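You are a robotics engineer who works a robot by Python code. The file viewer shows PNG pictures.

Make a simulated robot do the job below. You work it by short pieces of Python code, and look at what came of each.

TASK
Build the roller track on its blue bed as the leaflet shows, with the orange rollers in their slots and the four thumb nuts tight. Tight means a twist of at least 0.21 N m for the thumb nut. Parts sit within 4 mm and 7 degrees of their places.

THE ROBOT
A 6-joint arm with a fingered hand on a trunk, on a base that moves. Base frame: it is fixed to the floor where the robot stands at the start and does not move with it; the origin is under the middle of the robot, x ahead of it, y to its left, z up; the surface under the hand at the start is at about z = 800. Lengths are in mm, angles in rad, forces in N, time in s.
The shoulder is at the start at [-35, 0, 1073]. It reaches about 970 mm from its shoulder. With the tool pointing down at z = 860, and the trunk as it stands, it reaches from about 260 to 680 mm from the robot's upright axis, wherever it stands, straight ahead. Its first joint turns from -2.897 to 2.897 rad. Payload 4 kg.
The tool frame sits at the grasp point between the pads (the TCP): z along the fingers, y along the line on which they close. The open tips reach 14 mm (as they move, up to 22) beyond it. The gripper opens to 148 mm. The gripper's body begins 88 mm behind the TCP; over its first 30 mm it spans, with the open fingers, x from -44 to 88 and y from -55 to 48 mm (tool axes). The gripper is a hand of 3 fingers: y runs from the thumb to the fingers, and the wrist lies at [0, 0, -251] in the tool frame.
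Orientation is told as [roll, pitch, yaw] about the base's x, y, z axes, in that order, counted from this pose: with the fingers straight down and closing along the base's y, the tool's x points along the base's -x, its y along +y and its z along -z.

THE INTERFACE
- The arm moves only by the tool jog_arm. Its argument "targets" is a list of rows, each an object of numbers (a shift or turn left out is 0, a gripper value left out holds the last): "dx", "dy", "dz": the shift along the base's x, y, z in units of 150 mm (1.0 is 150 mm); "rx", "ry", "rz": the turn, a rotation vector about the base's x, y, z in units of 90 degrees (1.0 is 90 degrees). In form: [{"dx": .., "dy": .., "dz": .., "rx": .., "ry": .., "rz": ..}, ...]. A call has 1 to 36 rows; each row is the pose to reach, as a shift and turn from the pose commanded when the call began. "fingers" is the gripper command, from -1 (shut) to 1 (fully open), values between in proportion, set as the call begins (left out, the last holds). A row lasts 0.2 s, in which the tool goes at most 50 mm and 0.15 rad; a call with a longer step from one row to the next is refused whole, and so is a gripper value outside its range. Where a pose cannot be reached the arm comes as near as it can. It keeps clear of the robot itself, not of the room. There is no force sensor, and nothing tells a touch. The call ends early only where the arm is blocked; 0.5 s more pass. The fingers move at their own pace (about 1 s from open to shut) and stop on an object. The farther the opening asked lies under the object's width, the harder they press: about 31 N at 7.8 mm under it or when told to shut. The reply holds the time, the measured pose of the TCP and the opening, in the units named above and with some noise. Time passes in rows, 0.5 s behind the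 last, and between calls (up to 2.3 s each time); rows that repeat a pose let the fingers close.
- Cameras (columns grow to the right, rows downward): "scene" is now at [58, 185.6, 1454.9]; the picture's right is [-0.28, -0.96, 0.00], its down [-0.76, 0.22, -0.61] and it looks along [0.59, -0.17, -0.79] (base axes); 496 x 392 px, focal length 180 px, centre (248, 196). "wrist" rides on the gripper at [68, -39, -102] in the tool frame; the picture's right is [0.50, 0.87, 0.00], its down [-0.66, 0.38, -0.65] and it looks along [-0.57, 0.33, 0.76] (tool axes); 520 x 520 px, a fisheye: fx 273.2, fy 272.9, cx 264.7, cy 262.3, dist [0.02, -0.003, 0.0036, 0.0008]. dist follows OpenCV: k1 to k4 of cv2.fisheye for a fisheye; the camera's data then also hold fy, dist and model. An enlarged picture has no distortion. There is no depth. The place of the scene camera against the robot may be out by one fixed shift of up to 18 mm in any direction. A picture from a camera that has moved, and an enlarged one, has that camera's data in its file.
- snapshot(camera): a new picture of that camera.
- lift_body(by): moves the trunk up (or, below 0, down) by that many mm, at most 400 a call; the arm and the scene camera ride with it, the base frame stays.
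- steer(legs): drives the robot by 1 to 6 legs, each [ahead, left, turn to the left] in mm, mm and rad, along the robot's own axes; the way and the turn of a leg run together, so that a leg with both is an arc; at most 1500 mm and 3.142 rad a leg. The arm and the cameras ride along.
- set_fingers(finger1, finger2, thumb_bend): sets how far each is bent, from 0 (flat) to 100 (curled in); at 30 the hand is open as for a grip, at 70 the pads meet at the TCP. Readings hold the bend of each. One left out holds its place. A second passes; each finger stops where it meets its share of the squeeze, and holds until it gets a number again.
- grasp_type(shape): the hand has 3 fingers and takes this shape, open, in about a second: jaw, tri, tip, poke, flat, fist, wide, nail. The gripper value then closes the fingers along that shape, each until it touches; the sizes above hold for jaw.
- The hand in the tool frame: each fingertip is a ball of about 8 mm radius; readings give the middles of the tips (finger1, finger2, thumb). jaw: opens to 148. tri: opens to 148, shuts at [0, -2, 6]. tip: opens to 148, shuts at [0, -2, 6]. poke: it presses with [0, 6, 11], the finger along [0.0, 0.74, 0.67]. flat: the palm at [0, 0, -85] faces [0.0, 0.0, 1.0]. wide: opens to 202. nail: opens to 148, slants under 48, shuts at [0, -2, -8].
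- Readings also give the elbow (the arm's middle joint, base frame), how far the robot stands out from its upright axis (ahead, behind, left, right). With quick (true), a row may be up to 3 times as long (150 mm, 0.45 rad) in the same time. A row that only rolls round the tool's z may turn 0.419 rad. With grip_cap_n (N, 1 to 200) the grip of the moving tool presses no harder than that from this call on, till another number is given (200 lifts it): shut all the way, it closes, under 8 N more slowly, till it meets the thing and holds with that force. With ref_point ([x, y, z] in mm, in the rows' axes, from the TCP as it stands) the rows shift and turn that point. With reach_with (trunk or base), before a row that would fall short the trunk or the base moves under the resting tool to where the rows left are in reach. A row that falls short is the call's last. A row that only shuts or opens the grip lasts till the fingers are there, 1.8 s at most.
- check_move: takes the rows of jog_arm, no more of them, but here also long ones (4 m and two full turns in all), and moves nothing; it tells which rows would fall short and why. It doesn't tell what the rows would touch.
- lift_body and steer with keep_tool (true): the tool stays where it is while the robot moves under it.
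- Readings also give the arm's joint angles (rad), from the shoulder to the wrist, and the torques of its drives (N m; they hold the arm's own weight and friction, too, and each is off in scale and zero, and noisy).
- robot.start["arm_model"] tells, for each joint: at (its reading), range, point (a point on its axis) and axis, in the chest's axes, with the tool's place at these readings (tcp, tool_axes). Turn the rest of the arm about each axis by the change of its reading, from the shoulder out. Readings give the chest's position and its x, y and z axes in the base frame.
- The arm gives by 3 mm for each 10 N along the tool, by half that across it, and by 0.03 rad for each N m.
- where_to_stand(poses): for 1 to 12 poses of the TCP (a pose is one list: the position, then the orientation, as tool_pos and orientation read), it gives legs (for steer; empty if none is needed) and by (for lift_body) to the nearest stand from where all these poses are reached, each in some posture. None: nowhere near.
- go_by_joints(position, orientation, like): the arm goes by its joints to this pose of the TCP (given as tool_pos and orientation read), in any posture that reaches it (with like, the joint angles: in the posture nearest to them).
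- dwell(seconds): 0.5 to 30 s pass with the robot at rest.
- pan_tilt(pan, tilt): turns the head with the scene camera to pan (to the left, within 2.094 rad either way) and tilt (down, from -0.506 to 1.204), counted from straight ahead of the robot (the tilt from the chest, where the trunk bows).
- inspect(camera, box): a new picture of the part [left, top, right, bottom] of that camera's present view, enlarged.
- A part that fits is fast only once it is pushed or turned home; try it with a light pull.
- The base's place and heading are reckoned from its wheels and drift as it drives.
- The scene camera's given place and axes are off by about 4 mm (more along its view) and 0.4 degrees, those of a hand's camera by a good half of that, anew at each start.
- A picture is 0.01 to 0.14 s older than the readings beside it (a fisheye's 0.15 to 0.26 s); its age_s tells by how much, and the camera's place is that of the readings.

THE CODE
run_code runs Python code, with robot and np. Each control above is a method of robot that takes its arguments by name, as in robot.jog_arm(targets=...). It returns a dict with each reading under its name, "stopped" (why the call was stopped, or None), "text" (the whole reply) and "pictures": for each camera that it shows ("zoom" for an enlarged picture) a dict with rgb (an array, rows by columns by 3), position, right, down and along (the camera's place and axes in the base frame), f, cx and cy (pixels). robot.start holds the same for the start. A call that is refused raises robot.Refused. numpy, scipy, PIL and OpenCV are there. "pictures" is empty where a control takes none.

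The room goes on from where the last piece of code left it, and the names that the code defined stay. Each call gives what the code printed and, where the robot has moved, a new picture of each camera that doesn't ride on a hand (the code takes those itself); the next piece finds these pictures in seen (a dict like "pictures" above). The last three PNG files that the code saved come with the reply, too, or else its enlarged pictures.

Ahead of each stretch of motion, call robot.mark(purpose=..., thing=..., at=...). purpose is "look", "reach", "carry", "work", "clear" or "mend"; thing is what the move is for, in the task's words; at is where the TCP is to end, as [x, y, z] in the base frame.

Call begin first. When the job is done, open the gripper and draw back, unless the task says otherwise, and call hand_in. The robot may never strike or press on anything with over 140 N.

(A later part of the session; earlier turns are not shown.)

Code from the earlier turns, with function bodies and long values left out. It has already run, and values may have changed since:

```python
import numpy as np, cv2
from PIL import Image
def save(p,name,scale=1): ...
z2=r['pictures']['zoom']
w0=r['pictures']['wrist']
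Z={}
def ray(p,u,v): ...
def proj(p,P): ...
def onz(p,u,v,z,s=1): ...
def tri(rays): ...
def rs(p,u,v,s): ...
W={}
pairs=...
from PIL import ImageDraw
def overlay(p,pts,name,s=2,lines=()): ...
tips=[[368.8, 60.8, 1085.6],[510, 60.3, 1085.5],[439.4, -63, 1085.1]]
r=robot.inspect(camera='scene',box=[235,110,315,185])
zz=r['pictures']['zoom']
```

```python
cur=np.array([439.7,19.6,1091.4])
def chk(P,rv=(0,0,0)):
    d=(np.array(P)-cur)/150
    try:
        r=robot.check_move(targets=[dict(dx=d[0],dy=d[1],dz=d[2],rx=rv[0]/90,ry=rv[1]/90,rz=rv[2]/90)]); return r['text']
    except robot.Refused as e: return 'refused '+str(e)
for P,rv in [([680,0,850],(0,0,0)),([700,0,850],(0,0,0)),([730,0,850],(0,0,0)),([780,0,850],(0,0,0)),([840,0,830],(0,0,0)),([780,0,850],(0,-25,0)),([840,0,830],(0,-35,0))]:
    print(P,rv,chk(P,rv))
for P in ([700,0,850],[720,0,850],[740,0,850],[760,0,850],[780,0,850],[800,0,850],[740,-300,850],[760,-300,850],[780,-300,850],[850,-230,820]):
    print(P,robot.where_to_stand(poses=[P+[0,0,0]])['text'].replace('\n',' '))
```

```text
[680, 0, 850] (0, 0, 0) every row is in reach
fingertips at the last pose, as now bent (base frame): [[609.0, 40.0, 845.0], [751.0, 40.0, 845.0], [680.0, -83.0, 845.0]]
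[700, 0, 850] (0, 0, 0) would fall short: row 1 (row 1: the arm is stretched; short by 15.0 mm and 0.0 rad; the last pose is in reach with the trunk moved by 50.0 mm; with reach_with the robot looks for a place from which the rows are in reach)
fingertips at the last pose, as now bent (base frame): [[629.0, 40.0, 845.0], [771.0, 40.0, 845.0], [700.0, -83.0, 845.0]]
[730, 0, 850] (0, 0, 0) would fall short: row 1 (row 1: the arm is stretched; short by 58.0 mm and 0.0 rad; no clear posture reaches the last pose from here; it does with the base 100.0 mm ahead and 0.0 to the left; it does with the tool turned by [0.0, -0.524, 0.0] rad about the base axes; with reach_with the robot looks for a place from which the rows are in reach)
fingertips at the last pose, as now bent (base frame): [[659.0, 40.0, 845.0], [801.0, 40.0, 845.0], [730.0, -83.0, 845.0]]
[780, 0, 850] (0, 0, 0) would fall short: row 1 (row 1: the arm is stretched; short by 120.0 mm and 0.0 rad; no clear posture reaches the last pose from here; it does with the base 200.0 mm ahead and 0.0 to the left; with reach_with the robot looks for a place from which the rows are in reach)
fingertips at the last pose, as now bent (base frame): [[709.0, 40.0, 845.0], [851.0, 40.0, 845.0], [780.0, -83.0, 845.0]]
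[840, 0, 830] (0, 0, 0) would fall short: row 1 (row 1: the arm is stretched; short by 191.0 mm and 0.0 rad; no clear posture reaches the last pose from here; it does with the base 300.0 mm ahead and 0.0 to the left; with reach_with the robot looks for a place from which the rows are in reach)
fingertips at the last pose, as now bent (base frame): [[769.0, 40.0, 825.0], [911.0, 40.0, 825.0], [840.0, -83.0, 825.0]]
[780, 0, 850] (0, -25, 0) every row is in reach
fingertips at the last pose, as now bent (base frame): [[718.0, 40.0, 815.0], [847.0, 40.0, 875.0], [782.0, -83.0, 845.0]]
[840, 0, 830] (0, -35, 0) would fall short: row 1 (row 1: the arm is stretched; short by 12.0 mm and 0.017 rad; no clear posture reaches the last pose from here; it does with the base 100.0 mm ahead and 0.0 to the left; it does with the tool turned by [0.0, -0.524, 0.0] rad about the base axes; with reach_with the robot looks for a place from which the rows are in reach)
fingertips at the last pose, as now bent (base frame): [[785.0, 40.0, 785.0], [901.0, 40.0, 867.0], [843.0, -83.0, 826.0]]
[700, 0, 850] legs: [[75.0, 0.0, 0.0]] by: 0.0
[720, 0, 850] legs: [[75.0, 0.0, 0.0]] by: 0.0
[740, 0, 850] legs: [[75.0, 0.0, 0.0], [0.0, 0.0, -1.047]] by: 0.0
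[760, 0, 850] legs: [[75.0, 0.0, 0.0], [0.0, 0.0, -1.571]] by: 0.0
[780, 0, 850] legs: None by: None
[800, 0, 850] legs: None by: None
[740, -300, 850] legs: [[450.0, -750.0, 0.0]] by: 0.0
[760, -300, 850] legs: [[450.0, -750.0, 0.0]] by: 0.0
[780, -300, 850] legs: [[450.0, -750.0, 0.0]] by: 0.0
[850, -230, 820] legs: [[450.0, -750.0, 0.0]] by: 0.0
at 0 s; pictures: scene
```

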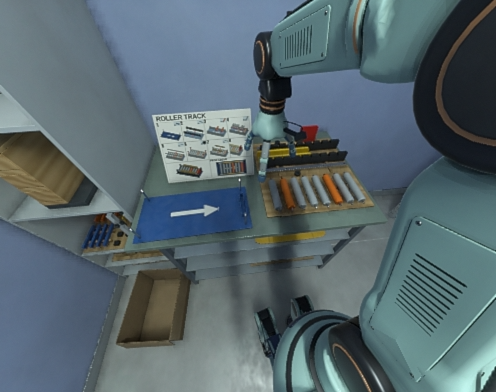

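```python
import pickle
def mosaic(box,k=6):
    # scene camera, 6x tiles joined into one pinhole picture
    l,t,r_,b=box; Wd=int((r_-l)*k); Hd=int((b-t)*k); out=np.zeros((Hd,Wd,3),np.float32); wt=np.zeros((Hd,Wd),np.float32)
    P=None; tw,th=82,65
    xs=np.linspace(l,r_-tw,max(1,int(np.ceil((r_-l-tw)/(tw-4)))+1)) if r_-l>tw else [l]
    ys=np.linspace(t,b-th,max(1,int(np.ceil((b-t-th)/(th-4)))+1)) if b-t>th else [t]
    f=180*k; cx=(248-l)*k; cy=(196-t)*k
    for y in ys:
        for x in xs:
            p=robot.inspect(camera='scene',box=[int(x),int(y),int(x)+tw,int(y)+th])['pictures']['zoom']
            s=f/p['f']; M=np.array([[s,0,cx-p['cx']*s],[0,s,cy-p['cy']*s]])
            m=np.zeros(p['rgb'].shape[:2],np.float32); m[3:-3,3:-3]=1
            mm=cv2.warpAffine(m,M,(Wd,Hd)); out+=cv2.warpAffine(p['rgb'].astype(np.float32),M,(Wd,Hd),flags=cv2.INTER_CUBIC)*mm[...,None]; wt+=mm
            P=p
    q=dict(P); q.update(rgb=np.clip(out/np.maximum(wt,1e-3)[...,None],0,255).astype(np.uint8),f=f,cx=cx,cy=cy); return q
S0=mosaic([120,100,392,256]); print(S0['rgb'].shape); save(S0,'a.png')
def wzoom(p,P,h=43):
    u,v=proj(p,P); l=int(np.clip(u-h,0,520-2*h)); t=int(np.clip(v-h,0,520-2*h))
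    return robot.inspect(camera='wrist',box=[l,t,l+2*h,t+2*h])['pictures']['zoom']
q=wzoom(w0,[400,90,860]); print({k:v for k,v in q.items() if k!='rgb'}); save(q,'b.png',2)
print(repr(q['right']),q['right'].tolist(),q['position'].tolist())
```

```text
(936, 1632, 3)
{'position': array([ 371.7,  -20.1, 1193.3]), 'right': array([-0.5 ,  0.87,  0.  ]), 'down': array([0.66, 0.38, 0.65]), 'along': array([ 0.57,  0.33, -0.76]), 'f': 1175.4, 'cx': -73.9, 'cy': 904.4, 'age_s': 0.222}
array([-0.5 ,  0.87,  0.  ]) [-0.4993, 0.8665, 0.0018] [371.7, -20.1, 1193.3]
at 0 s; pictures: a.png, b.png
```

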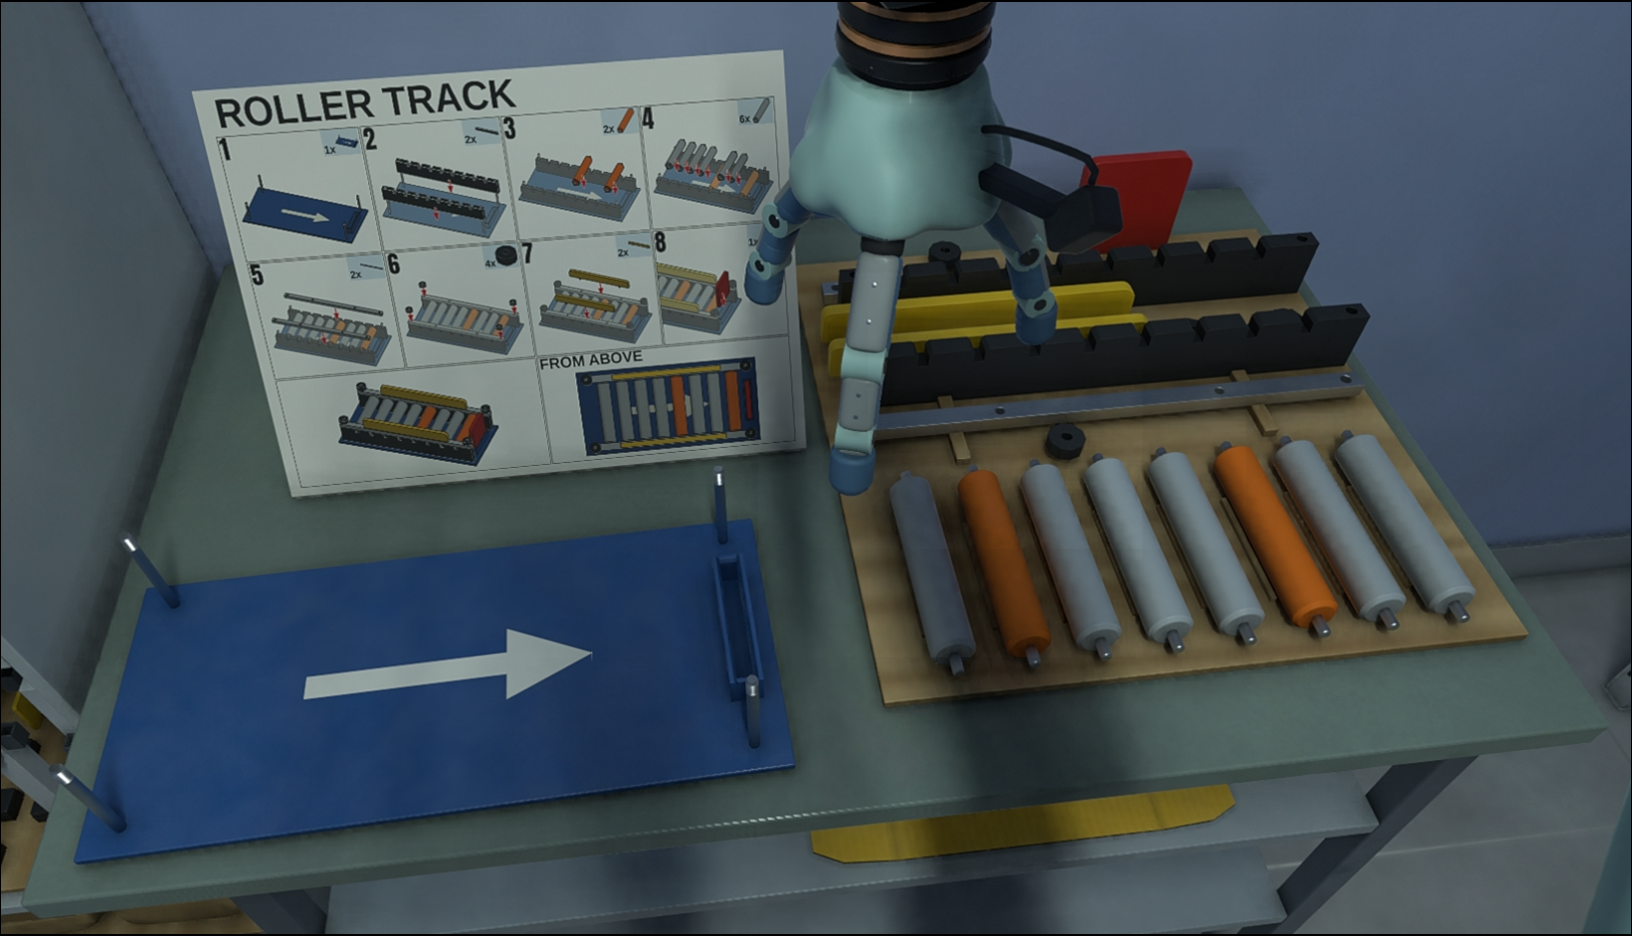

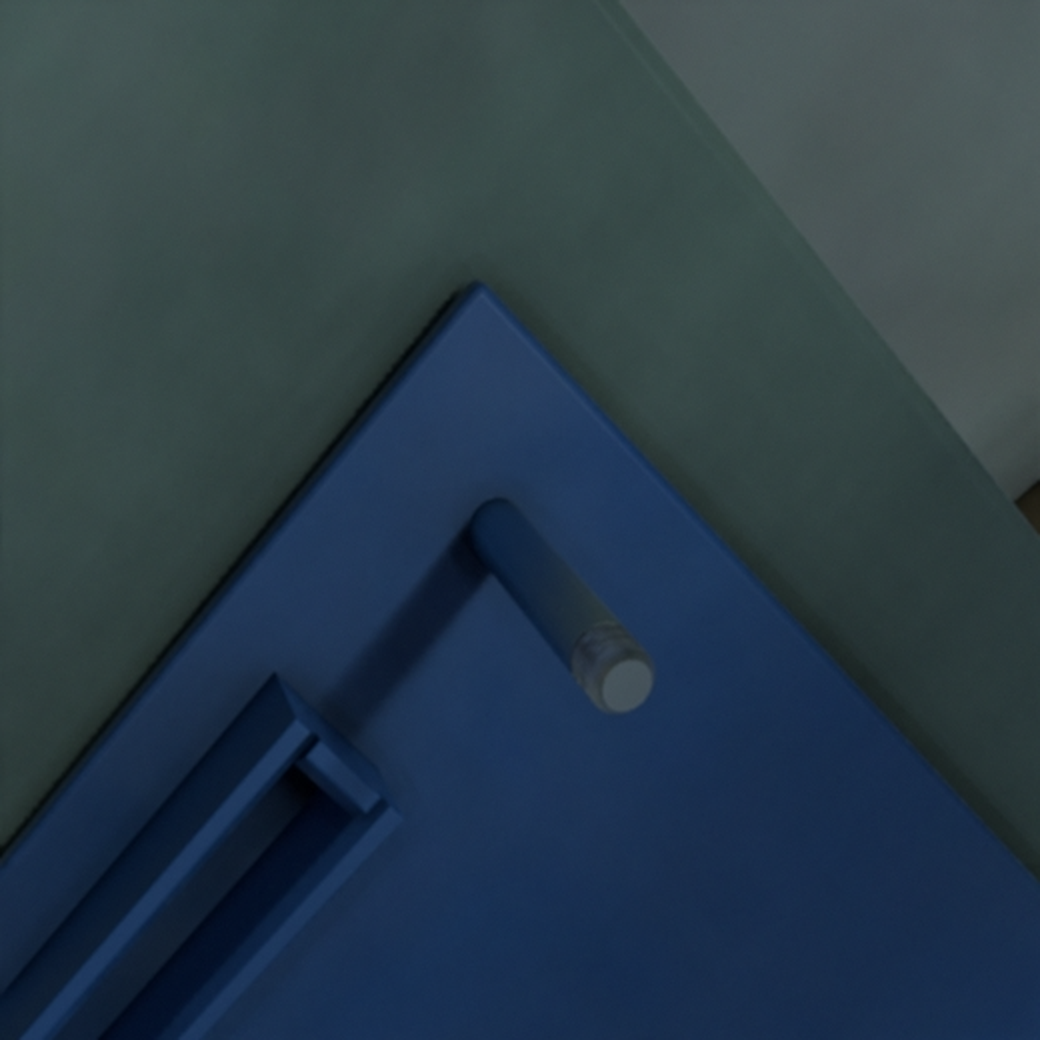

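```python
from scipy.spatial.transform import Rotation as Rot
from scipy.optimize import least_squares
CAL={'scene':np.zeros(6),'wrist':np.zeros(6)}   # shift (cam axes, mm), turn (cam axes, rad)
CAL['scene'][:3]=[-6,10,0]
def Rm(p):
    R=np.array([p['right'],p['down'],p['along']],float).T; U,_,V=np.linalg.svd(R); return U@V
def cor(p,cam=None,cal=None):
    cam=cam or p['cam']; c=(cal or CAL)[cam]; R=Rm(p); R2=R@Rot.from_rotvec(c[3:]).as_matrix()
    q=dict(p); q.update(position=np.array(p['position'],float)+R@c[:3],right=R2[:,0],down=R2[:,1],along=R2[:,2],raw=(np.array(p['position'],float),R),cam=cam); return q
def vview(p,P,span,n=300,up=(0,0,1),gain=None):
    # p: corrected picture
    o=p['position']; a=np.array(P,float)-o; D=np.linalg.norm(a); a/=D; r=np.cross(a,up); r/=np.linalg.norm(r); d=np.cross(a,r)
    f=n*D/span; c=(n-1)/2; uu,vv=np.meshgrid(np.arange(n),np.arange(n))
    Q=o+((uu-c)/f)[...,None]*r+((vv-c)/f)[...,None]*d+a
    m=proj(p,Q).astype(np.float32); im=cv2.remap(p['rgb'].astype(np.uint8),m[...,0],m[...,1],cv2.INTER_CUBIC).astype(np.float32)
    hi=np.percentile(im,99); im=255*np.clip(im/max(hi,30),0,1)**0.7
    return dict(rgb=im.astype(np.uint8),position=o,right=r,down=d,along=a,f=f,cx=c,cy=c,src={k:v for k,v in p.items() if k!='rgb'})
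def sheet(vs,name,cols=4,labels=None,marks=None,lines=None):
    n=vs[0]['rgb'].shape[0]; rows=(len(vs)+cols-1)//cols; im=Image.new('RGB',(cols*n,rows*n)); 
    for i,v in enumerate(vs):
        t=Image.fromarray(v['rgb']); d=ImageDraw.Draw(t); c=v['cx']
        d.rectangle([0,0,n-1,n-1],outline=(255,255,255))
        if marks is None or marks[i] is None: pts=[(c,c)]
        else: pts=[proj(v,P) for P in marks[i]]
        for (u,w) in pts:
            for a,b in((3,9),(-9,-3)): d.line([u+a,w,u+b,w],fill=(255,0,255)); d.line([u,w+a,u,w+b],fill=(255,0,255))
        if lines is not None and lines[i] is not None:
            for L in lines[i]: d.line([tuple(x) for x in proj(v,np.array(L))],fill=(0,255,0))
        if labels: d.text((4,3),labels[i],fill=(255,255,0))
        im.paste(t,((i%cols)*n,(i//cols)*n))
    im.save(name); global LAST; LAST=dict(vs=vs,cols=cols,n=n,labels=labels); SH[name]=LAST
SH={}
def pick(name,U,V):
    L=SH[name]; n=L['n']; i=int(V//n)*L['cols']+int(U//n); v=L['vs'][i]; o,d=ray(v,U%n,V%n); return v,o,d
OBS=[]
def addobs(name,key,U,V,sig=1.0):
    v,o,d=pick(name,U,V); s=v['src']; OBS.append(dict(key=key,cam=s['cam'],raw=s['raw'],d=Rm(s).T@d,sig=sig,view=s.get('view',0)))
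def zoomat(cam,base,P,h=43):
    u,v=proj(base,P)
    if cam=='wrist':
        l=int(np.clip(u-h,0,520-2*h)); t=int(np.clip(v-h,0,520-2*h)); box=[l,t,l+2*h,t+2*h]
    else:
        hv=int(h*392/496); l=int(np.clip(u-h,0,496-2*h)); t=int(np.clip(v-hv,0,392-2*hv)); box=[l,t,l+2*h,t+2*hv]
    q=robot.inspect(camera=cam,box=box)['pictures']['zoom']; q['view']=base.get('view',0); return cor(q,cam)
S0['view']=0; w0['view']=0
Sc=cor(S0,'scene'); Wc=cor(w0,'wrist')
G=dict(c2=((793,766),808),c3=((752,520),808),c4=((147,589),808),tip=((591,654),808),a1=((507,629),808),a2=((507,698),808),t1=((306,677),808),t2=((304,700),808),s2t=((752,681),895),s3t=((718,470),895),trA=((885,704),806),nutA=((1066,437),822),bh1=((1000,410),822),bh2=((1219,391),822),lf1=((804,448),803),lf2=((293,495),803))
GP={k:onz(Sc,*uv,z) for k,(uv,z) in G.items()}
sheet([vview(Sc,P,40) for P in GP.values()],'a.png',labels=list(GP))
sheet([vview(zoomat('wrist',Wc,P),P,40) for P in GP.values()],'b.png',labels=list(GP))
```

```text
at 0 s; pictures: a.png, b.png
```

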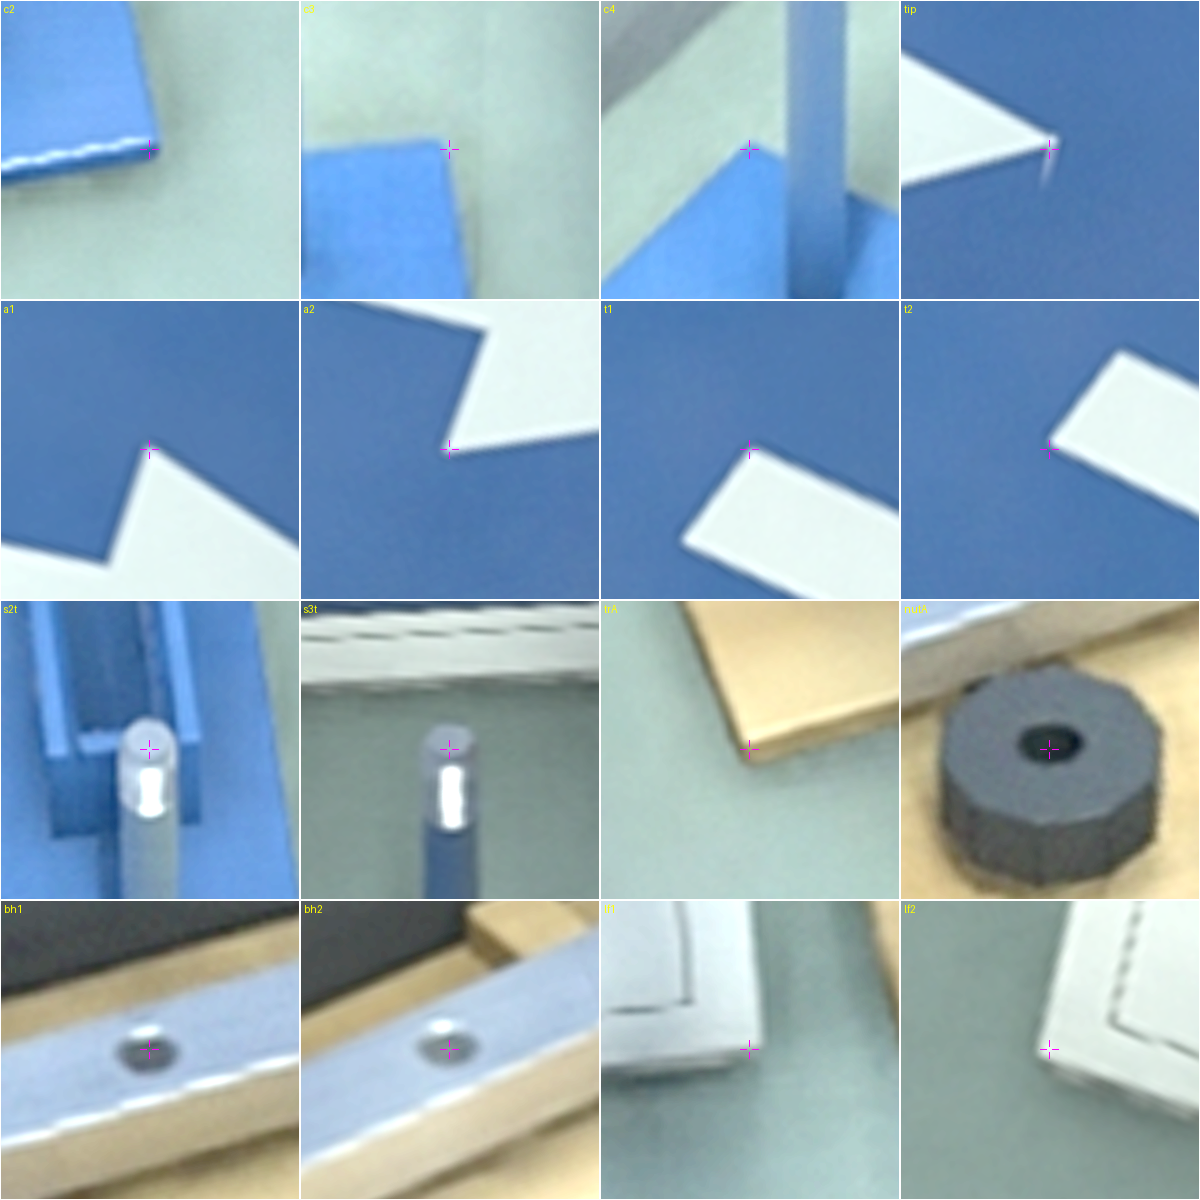

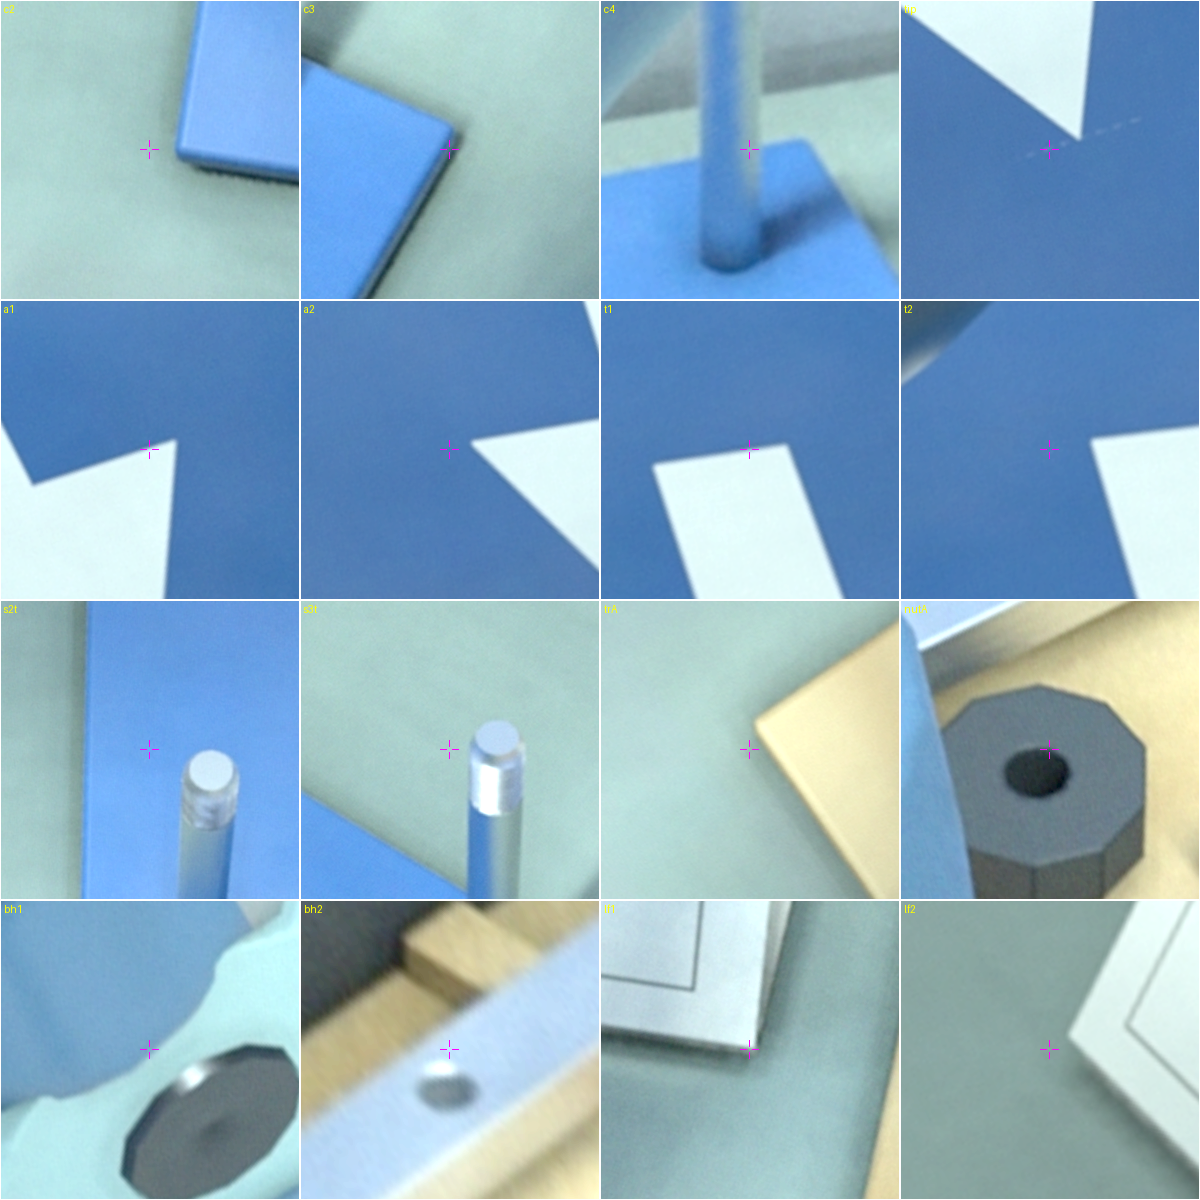

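```python
A_=dict(c2=(156,142),c3=(441,139),c4=(753,143),tip=(1061,141),a1=(147,442),a2=(442,455),t1=(752,445),t2=(1048,443),s2t=(148,740),s3t=(449,741),trA=(748,746),nutA=(1050,744),bh1=(147,1052),bh2=(449,1047),lf1i=(692,1002),lf2i=(1113,1023))
B_=dict(c2=(178,154),c3=(452,126),c4=(806,139),tip=(1081,141),a1=(177,439),a2=(469,442),t1=(788,444),t2=(1090,439),s2t=(211,771),s3t=(497,738),trA=(756,723),nutA=(1037,772),bh2=(446,1088),lf1i=(693,989),lf2i=(1127,1026))
for k,uv in A_.items(): addobs('a.png',k,*uv)
for k,uv in B_.items(): addobs('b.png',k,*uv)
tipsB=[np.array(t) for t in tips]
vs=[vview(Sc,t+[0,0,15],90,400) for t in tipsB]+[vview(zoomat('wrist',Wc,t+[0,0,15],80),t+[0,0,15],90,400) for t in tipsB]
sheet(vs,'a.png',cols=3,marks=[[t] for t in tipsB]*2)
G=dict(c1=((76,860),808),s1t=((60,772),895),s4t=((126,538),895),trB=((1526,634),806),s1b=((119,827),808),s2b=((754,742),808),s3b=((722,538),808),s4b=((174,603),808),r1R=((1350,311),866),r2R=((1302,239),866),b1R=((1346,379),822),nutB=((944,251),822))
GP2={k:onz(Sc,*uv,z) for k,(uv,z) in G.items()}
sheet([vview(Sc,P,40) for P in GP2.values()],'b.png',labels=list(GP2))
sheet([vview(zoomat('wrist',Wc,P),P,40) for P in GP2.values()],'c.png',labels=list(GP2))
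```

```text
at 0 s; pictures: a.png, b.png, c.png
```

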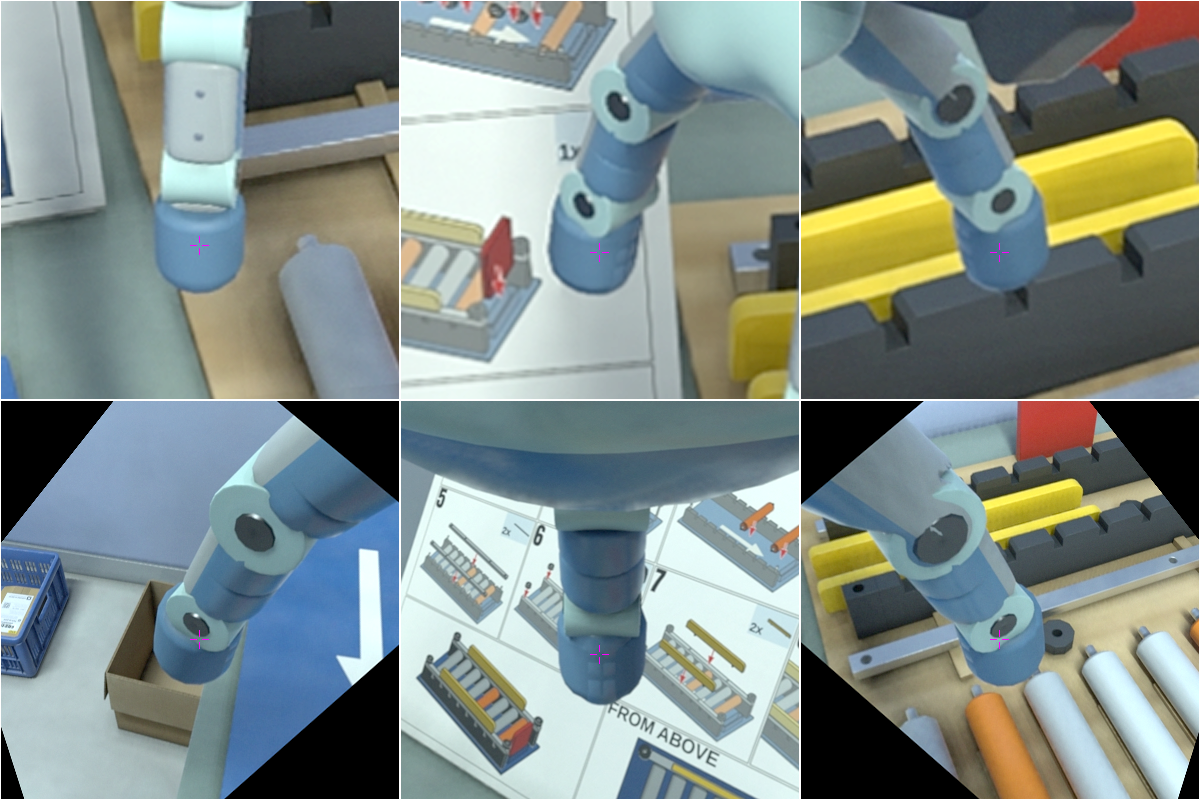

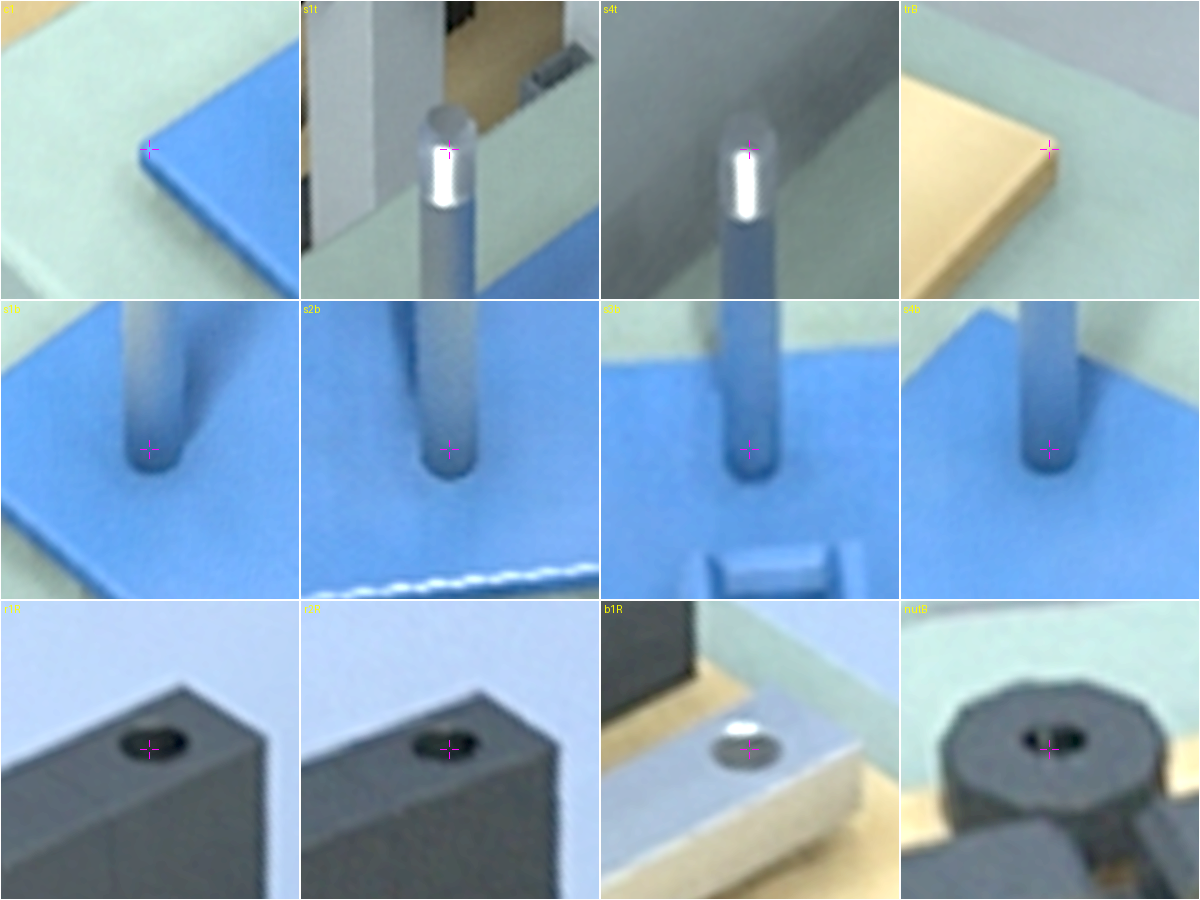

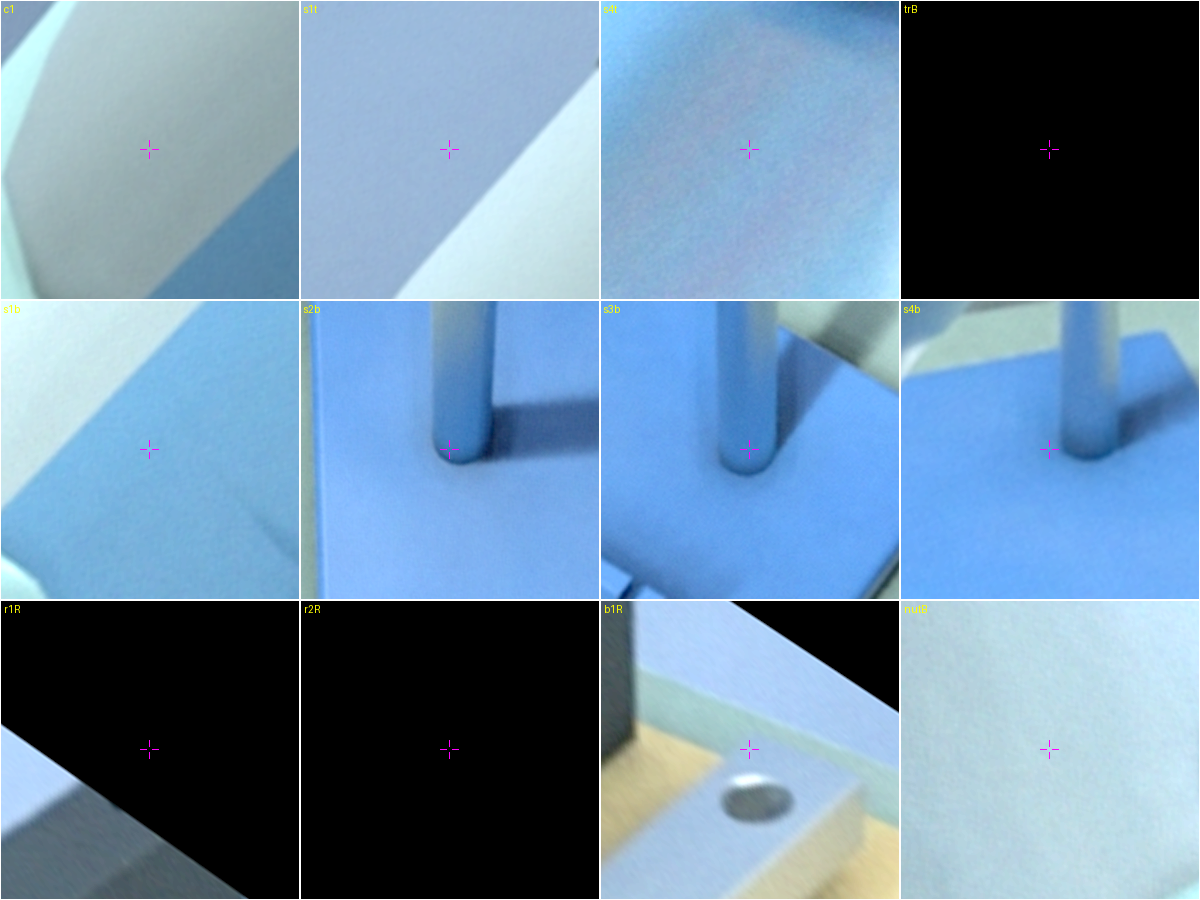

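```python
for k,uv in dict(f1=(199,247),f2=(594,250),th=(1005,249)).items(): addobs('a.png',k,*uv,sig=4)
for k,uv in dict(f1=(195,641),f2=(601,658),th=(1002,642)).items(): addobs('a.png',k,*uv,sig=12)
addobs('a.png','d1',955,104);addobs('a.png','d2',1002,202);addobs('a.png','d1',941,540,3);addobs('a.png','d2',1002,626,3)
for k,uv in dict(c1=(141,147),s1t=(449,121),s4t=(748,124),trB=(1056,147),s1b=(153,451),s2b=(449,453),s3b=(751,460),s4b=(1048,454),r1R=(153,743),r2R=(446,743),b1R=(746,747),nutB=(1054,737)).items(): addobs('b.png',k,*uv)
for k,uv in dict(s2b=(462,436),s3b=(747,450),s4b=(1089,444),b1R=(757,798)).items(): addobs('c.png',k,*uv)
FIX=dict(f1=tipsB[0],f2=tipsB[1],th=tipsB[2])
def bedpts(b):
    x,y,yaw,z,L,Wd,a,bb,H=b; ex=np.array([np.cos(yaw),np.sin(yaw),0]); ey=np.array([-np.sin(yaw),np.cos(yaw),0]); o=np.array([x,y,z]); D={}
    for i,(sx,sy) in zip('1234',[(-1,1),(-1,-1),(1,-1),(1,1)]):
        D['c'+i]=o+sx*Wd/2*ex+sy*L/2*ey; D['s'+i+'b']=o+sx*bb/2*ex+sy*a/2*ey; D['s'+i+'t']=D['s'+i+'b']+[0,0,H]
    return D
def obsray(o,cal):
    c=cal[o['cam']]; p,R=o['raw']; return p+R@c[:3],R@Rot.from_rotvec(c[3:]).apply(o['d'])
def BA():
    b0=np.array([520,285,-0.14,808,460,220,414,180,88.]); bk=set(bedpts(b0))
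    keys=[k for k in dict.fromkeys(o['key'] for o in OBS) if k not in bk and k not in FIX and sum(o['key']==k for o in OBS)>1]
    P0=[tri([obsray(o,CAL) for o in OBS if o['key']==k])[0] for k in keys]
    use=[o for o in OBS if o['key'] in bk or o['key'] in FIX or o['key'] in keys]
    def unpack(x):
        cal={'scene':x[:6],'wrist':x[6:12]}; D=bedpts(x[12:21]); D.update(FIX); D.update({k:x[21+3*i:24+3*i] for i,k in enumerate(keys)}); return cal,D
    def res(x):
        cal,D=unpack(x); r=[x[:3]/10,x[3:6]/0.007,x[6:9]/2.0,x[9:12]/0.004]
        for o in use:
            p,d=obsray(o,cal); q=D[o['key']]-p; r.append(np.cross(q/np.linalg.norm(q),d)/(0.0005*o['sig']))
        r.append([(D[k][2]-x[15]-0.2)/0.2 for k in('tip','a1','a2','t1','t2')])
        r.append([(D['bh2'][2]-D['b1R'][2])/0.3])
        return np.concatenate(r)
    s=least_squares(res,np.concatenate([CAL['scene'],CAL['wrist'],b0]+P0),x_scale='jac'); cal,D=unpack(s.x)
    cov=np.linalg.inv(s.jac.T@s.jac); print('cost',s.cost,len(s.fun)); print(cal['scene'][:3],np.degrees(cal['scene'][3:]),cal['wrist'][:3],np.degrees(cal['wrist'][3:])); print('bed',s.x[12:21],np.degrees(s.x[14])); print('sd',np.sqrt(np.diag(cov))[:21])
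    for o in use:
        p,d=obsray(o,cal); e=np.linalg.norm(np.cross(D[o['key']]-p,d))
        if e>0.6: print(o['key'],o['cam'],round(e,2))
    return cal,D,s.x[12:21]
cal,D,bed=BA()
for k in D: print(k,D[k])
```

```text
cost 17.949960386727597 174
[-2.64 10.75  9.73] [ 0.27 -0.33  0.42] [0.   0.96 0.17] [-0.05 -0.06 -0.14]
bed [514.61 289.95  -0.14 809.85 451.38 214.94 403.09 176.89  78.96] -8.275250057465584
sd [1.49 1.23 3.44 0.   0.   0.   0.6  0.46 0.75 0.   0.   0.   1.5  2.24 0.   2.8  3.51 1.66 3.15 1.36 0.68]
c4 scene 0.66
th scene 0.99
c1 [440.74 528.76 809.85]
s1b [456.09 502.13 809.85]
s1t [456.09 502.13 888.81]
c2 [375.77  82.08 809.85]
s2b [398.07 103.23 809.85]
s2t [398.07 103.23 888.81]
c3 [588.47  51.14 809.85]
s3b [573.12  77.77 809.85]
s3t [573.12  77.77 888.81]
c4 [653.44 497.82 809.85]
s4b [631.14 476.67 809.85]
s4t [631.14 476.67 888.81]
f1 [ 368.8   60.8 1085.6]
f2 [ 510.    60.3 1085.5]
th [ 439.4  -63.  1085.1]
tip [500.47 192.23 810.13]
a1 [538.63 247.19 810.06]
a2 [479.45 255.71 810.02]
t1 [538.15 386.32 810.08]
t2 [519.78 389.02 810.09]
trA [403.51   9.31 807.32]
nutA [ 583.63 -210.29  826.93]
bh2 [ 593.78 -352.81  828.85]
lf1i [656.39  -6.03 812.89]
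lf2i [721.34 383.58 812.62]
d1 [ 429.97  -45.32 1135.78]
d2 [ 431.2   -57.45 1104.57]
b1R [ 575.51 -460.58  828.87]
at 0 s; pictures: none, as the robot has not moved
```

```python
CAL=cal; Sc=cor(S0,'scene'); Wc=cor(w0,'wrist')
def crop(p,box,s,name,gam=0.6):
    l,t,r_,b=box; im=p['rgb'][t:b,l:r_].astype(np.float32); im=255*np.clip(im/np.percentile(im,99.5),0,1)**gam
    q=dict(p); q.update(rgb=cv2.resize(im,None,fx=s,fy=s,interpolation=cv2.INTER_CUBIC).clip(0,255).astype(np.uint8),f=p['f']*s,cx=(p['cx']-l+.5)*s-.5,cy=(p['cy']-t+.5)*s-.5)
    if 'fy' in p: q['fy']=p['fy']*s
    save(q,name); return q
Ca=crop(Sc,[790,215,1110,485],4,'a.png'); Cb=crop(Sc,[1080,140,1400,470],4,'b.png')
Cc=vview(zoomat('wrist',Wc,[700,-80,840],60),[700,-80,840],260,1000); save(Cc,'c.png')
```

```text
at 0 s; pictures: a.png, b.png, c.png
```

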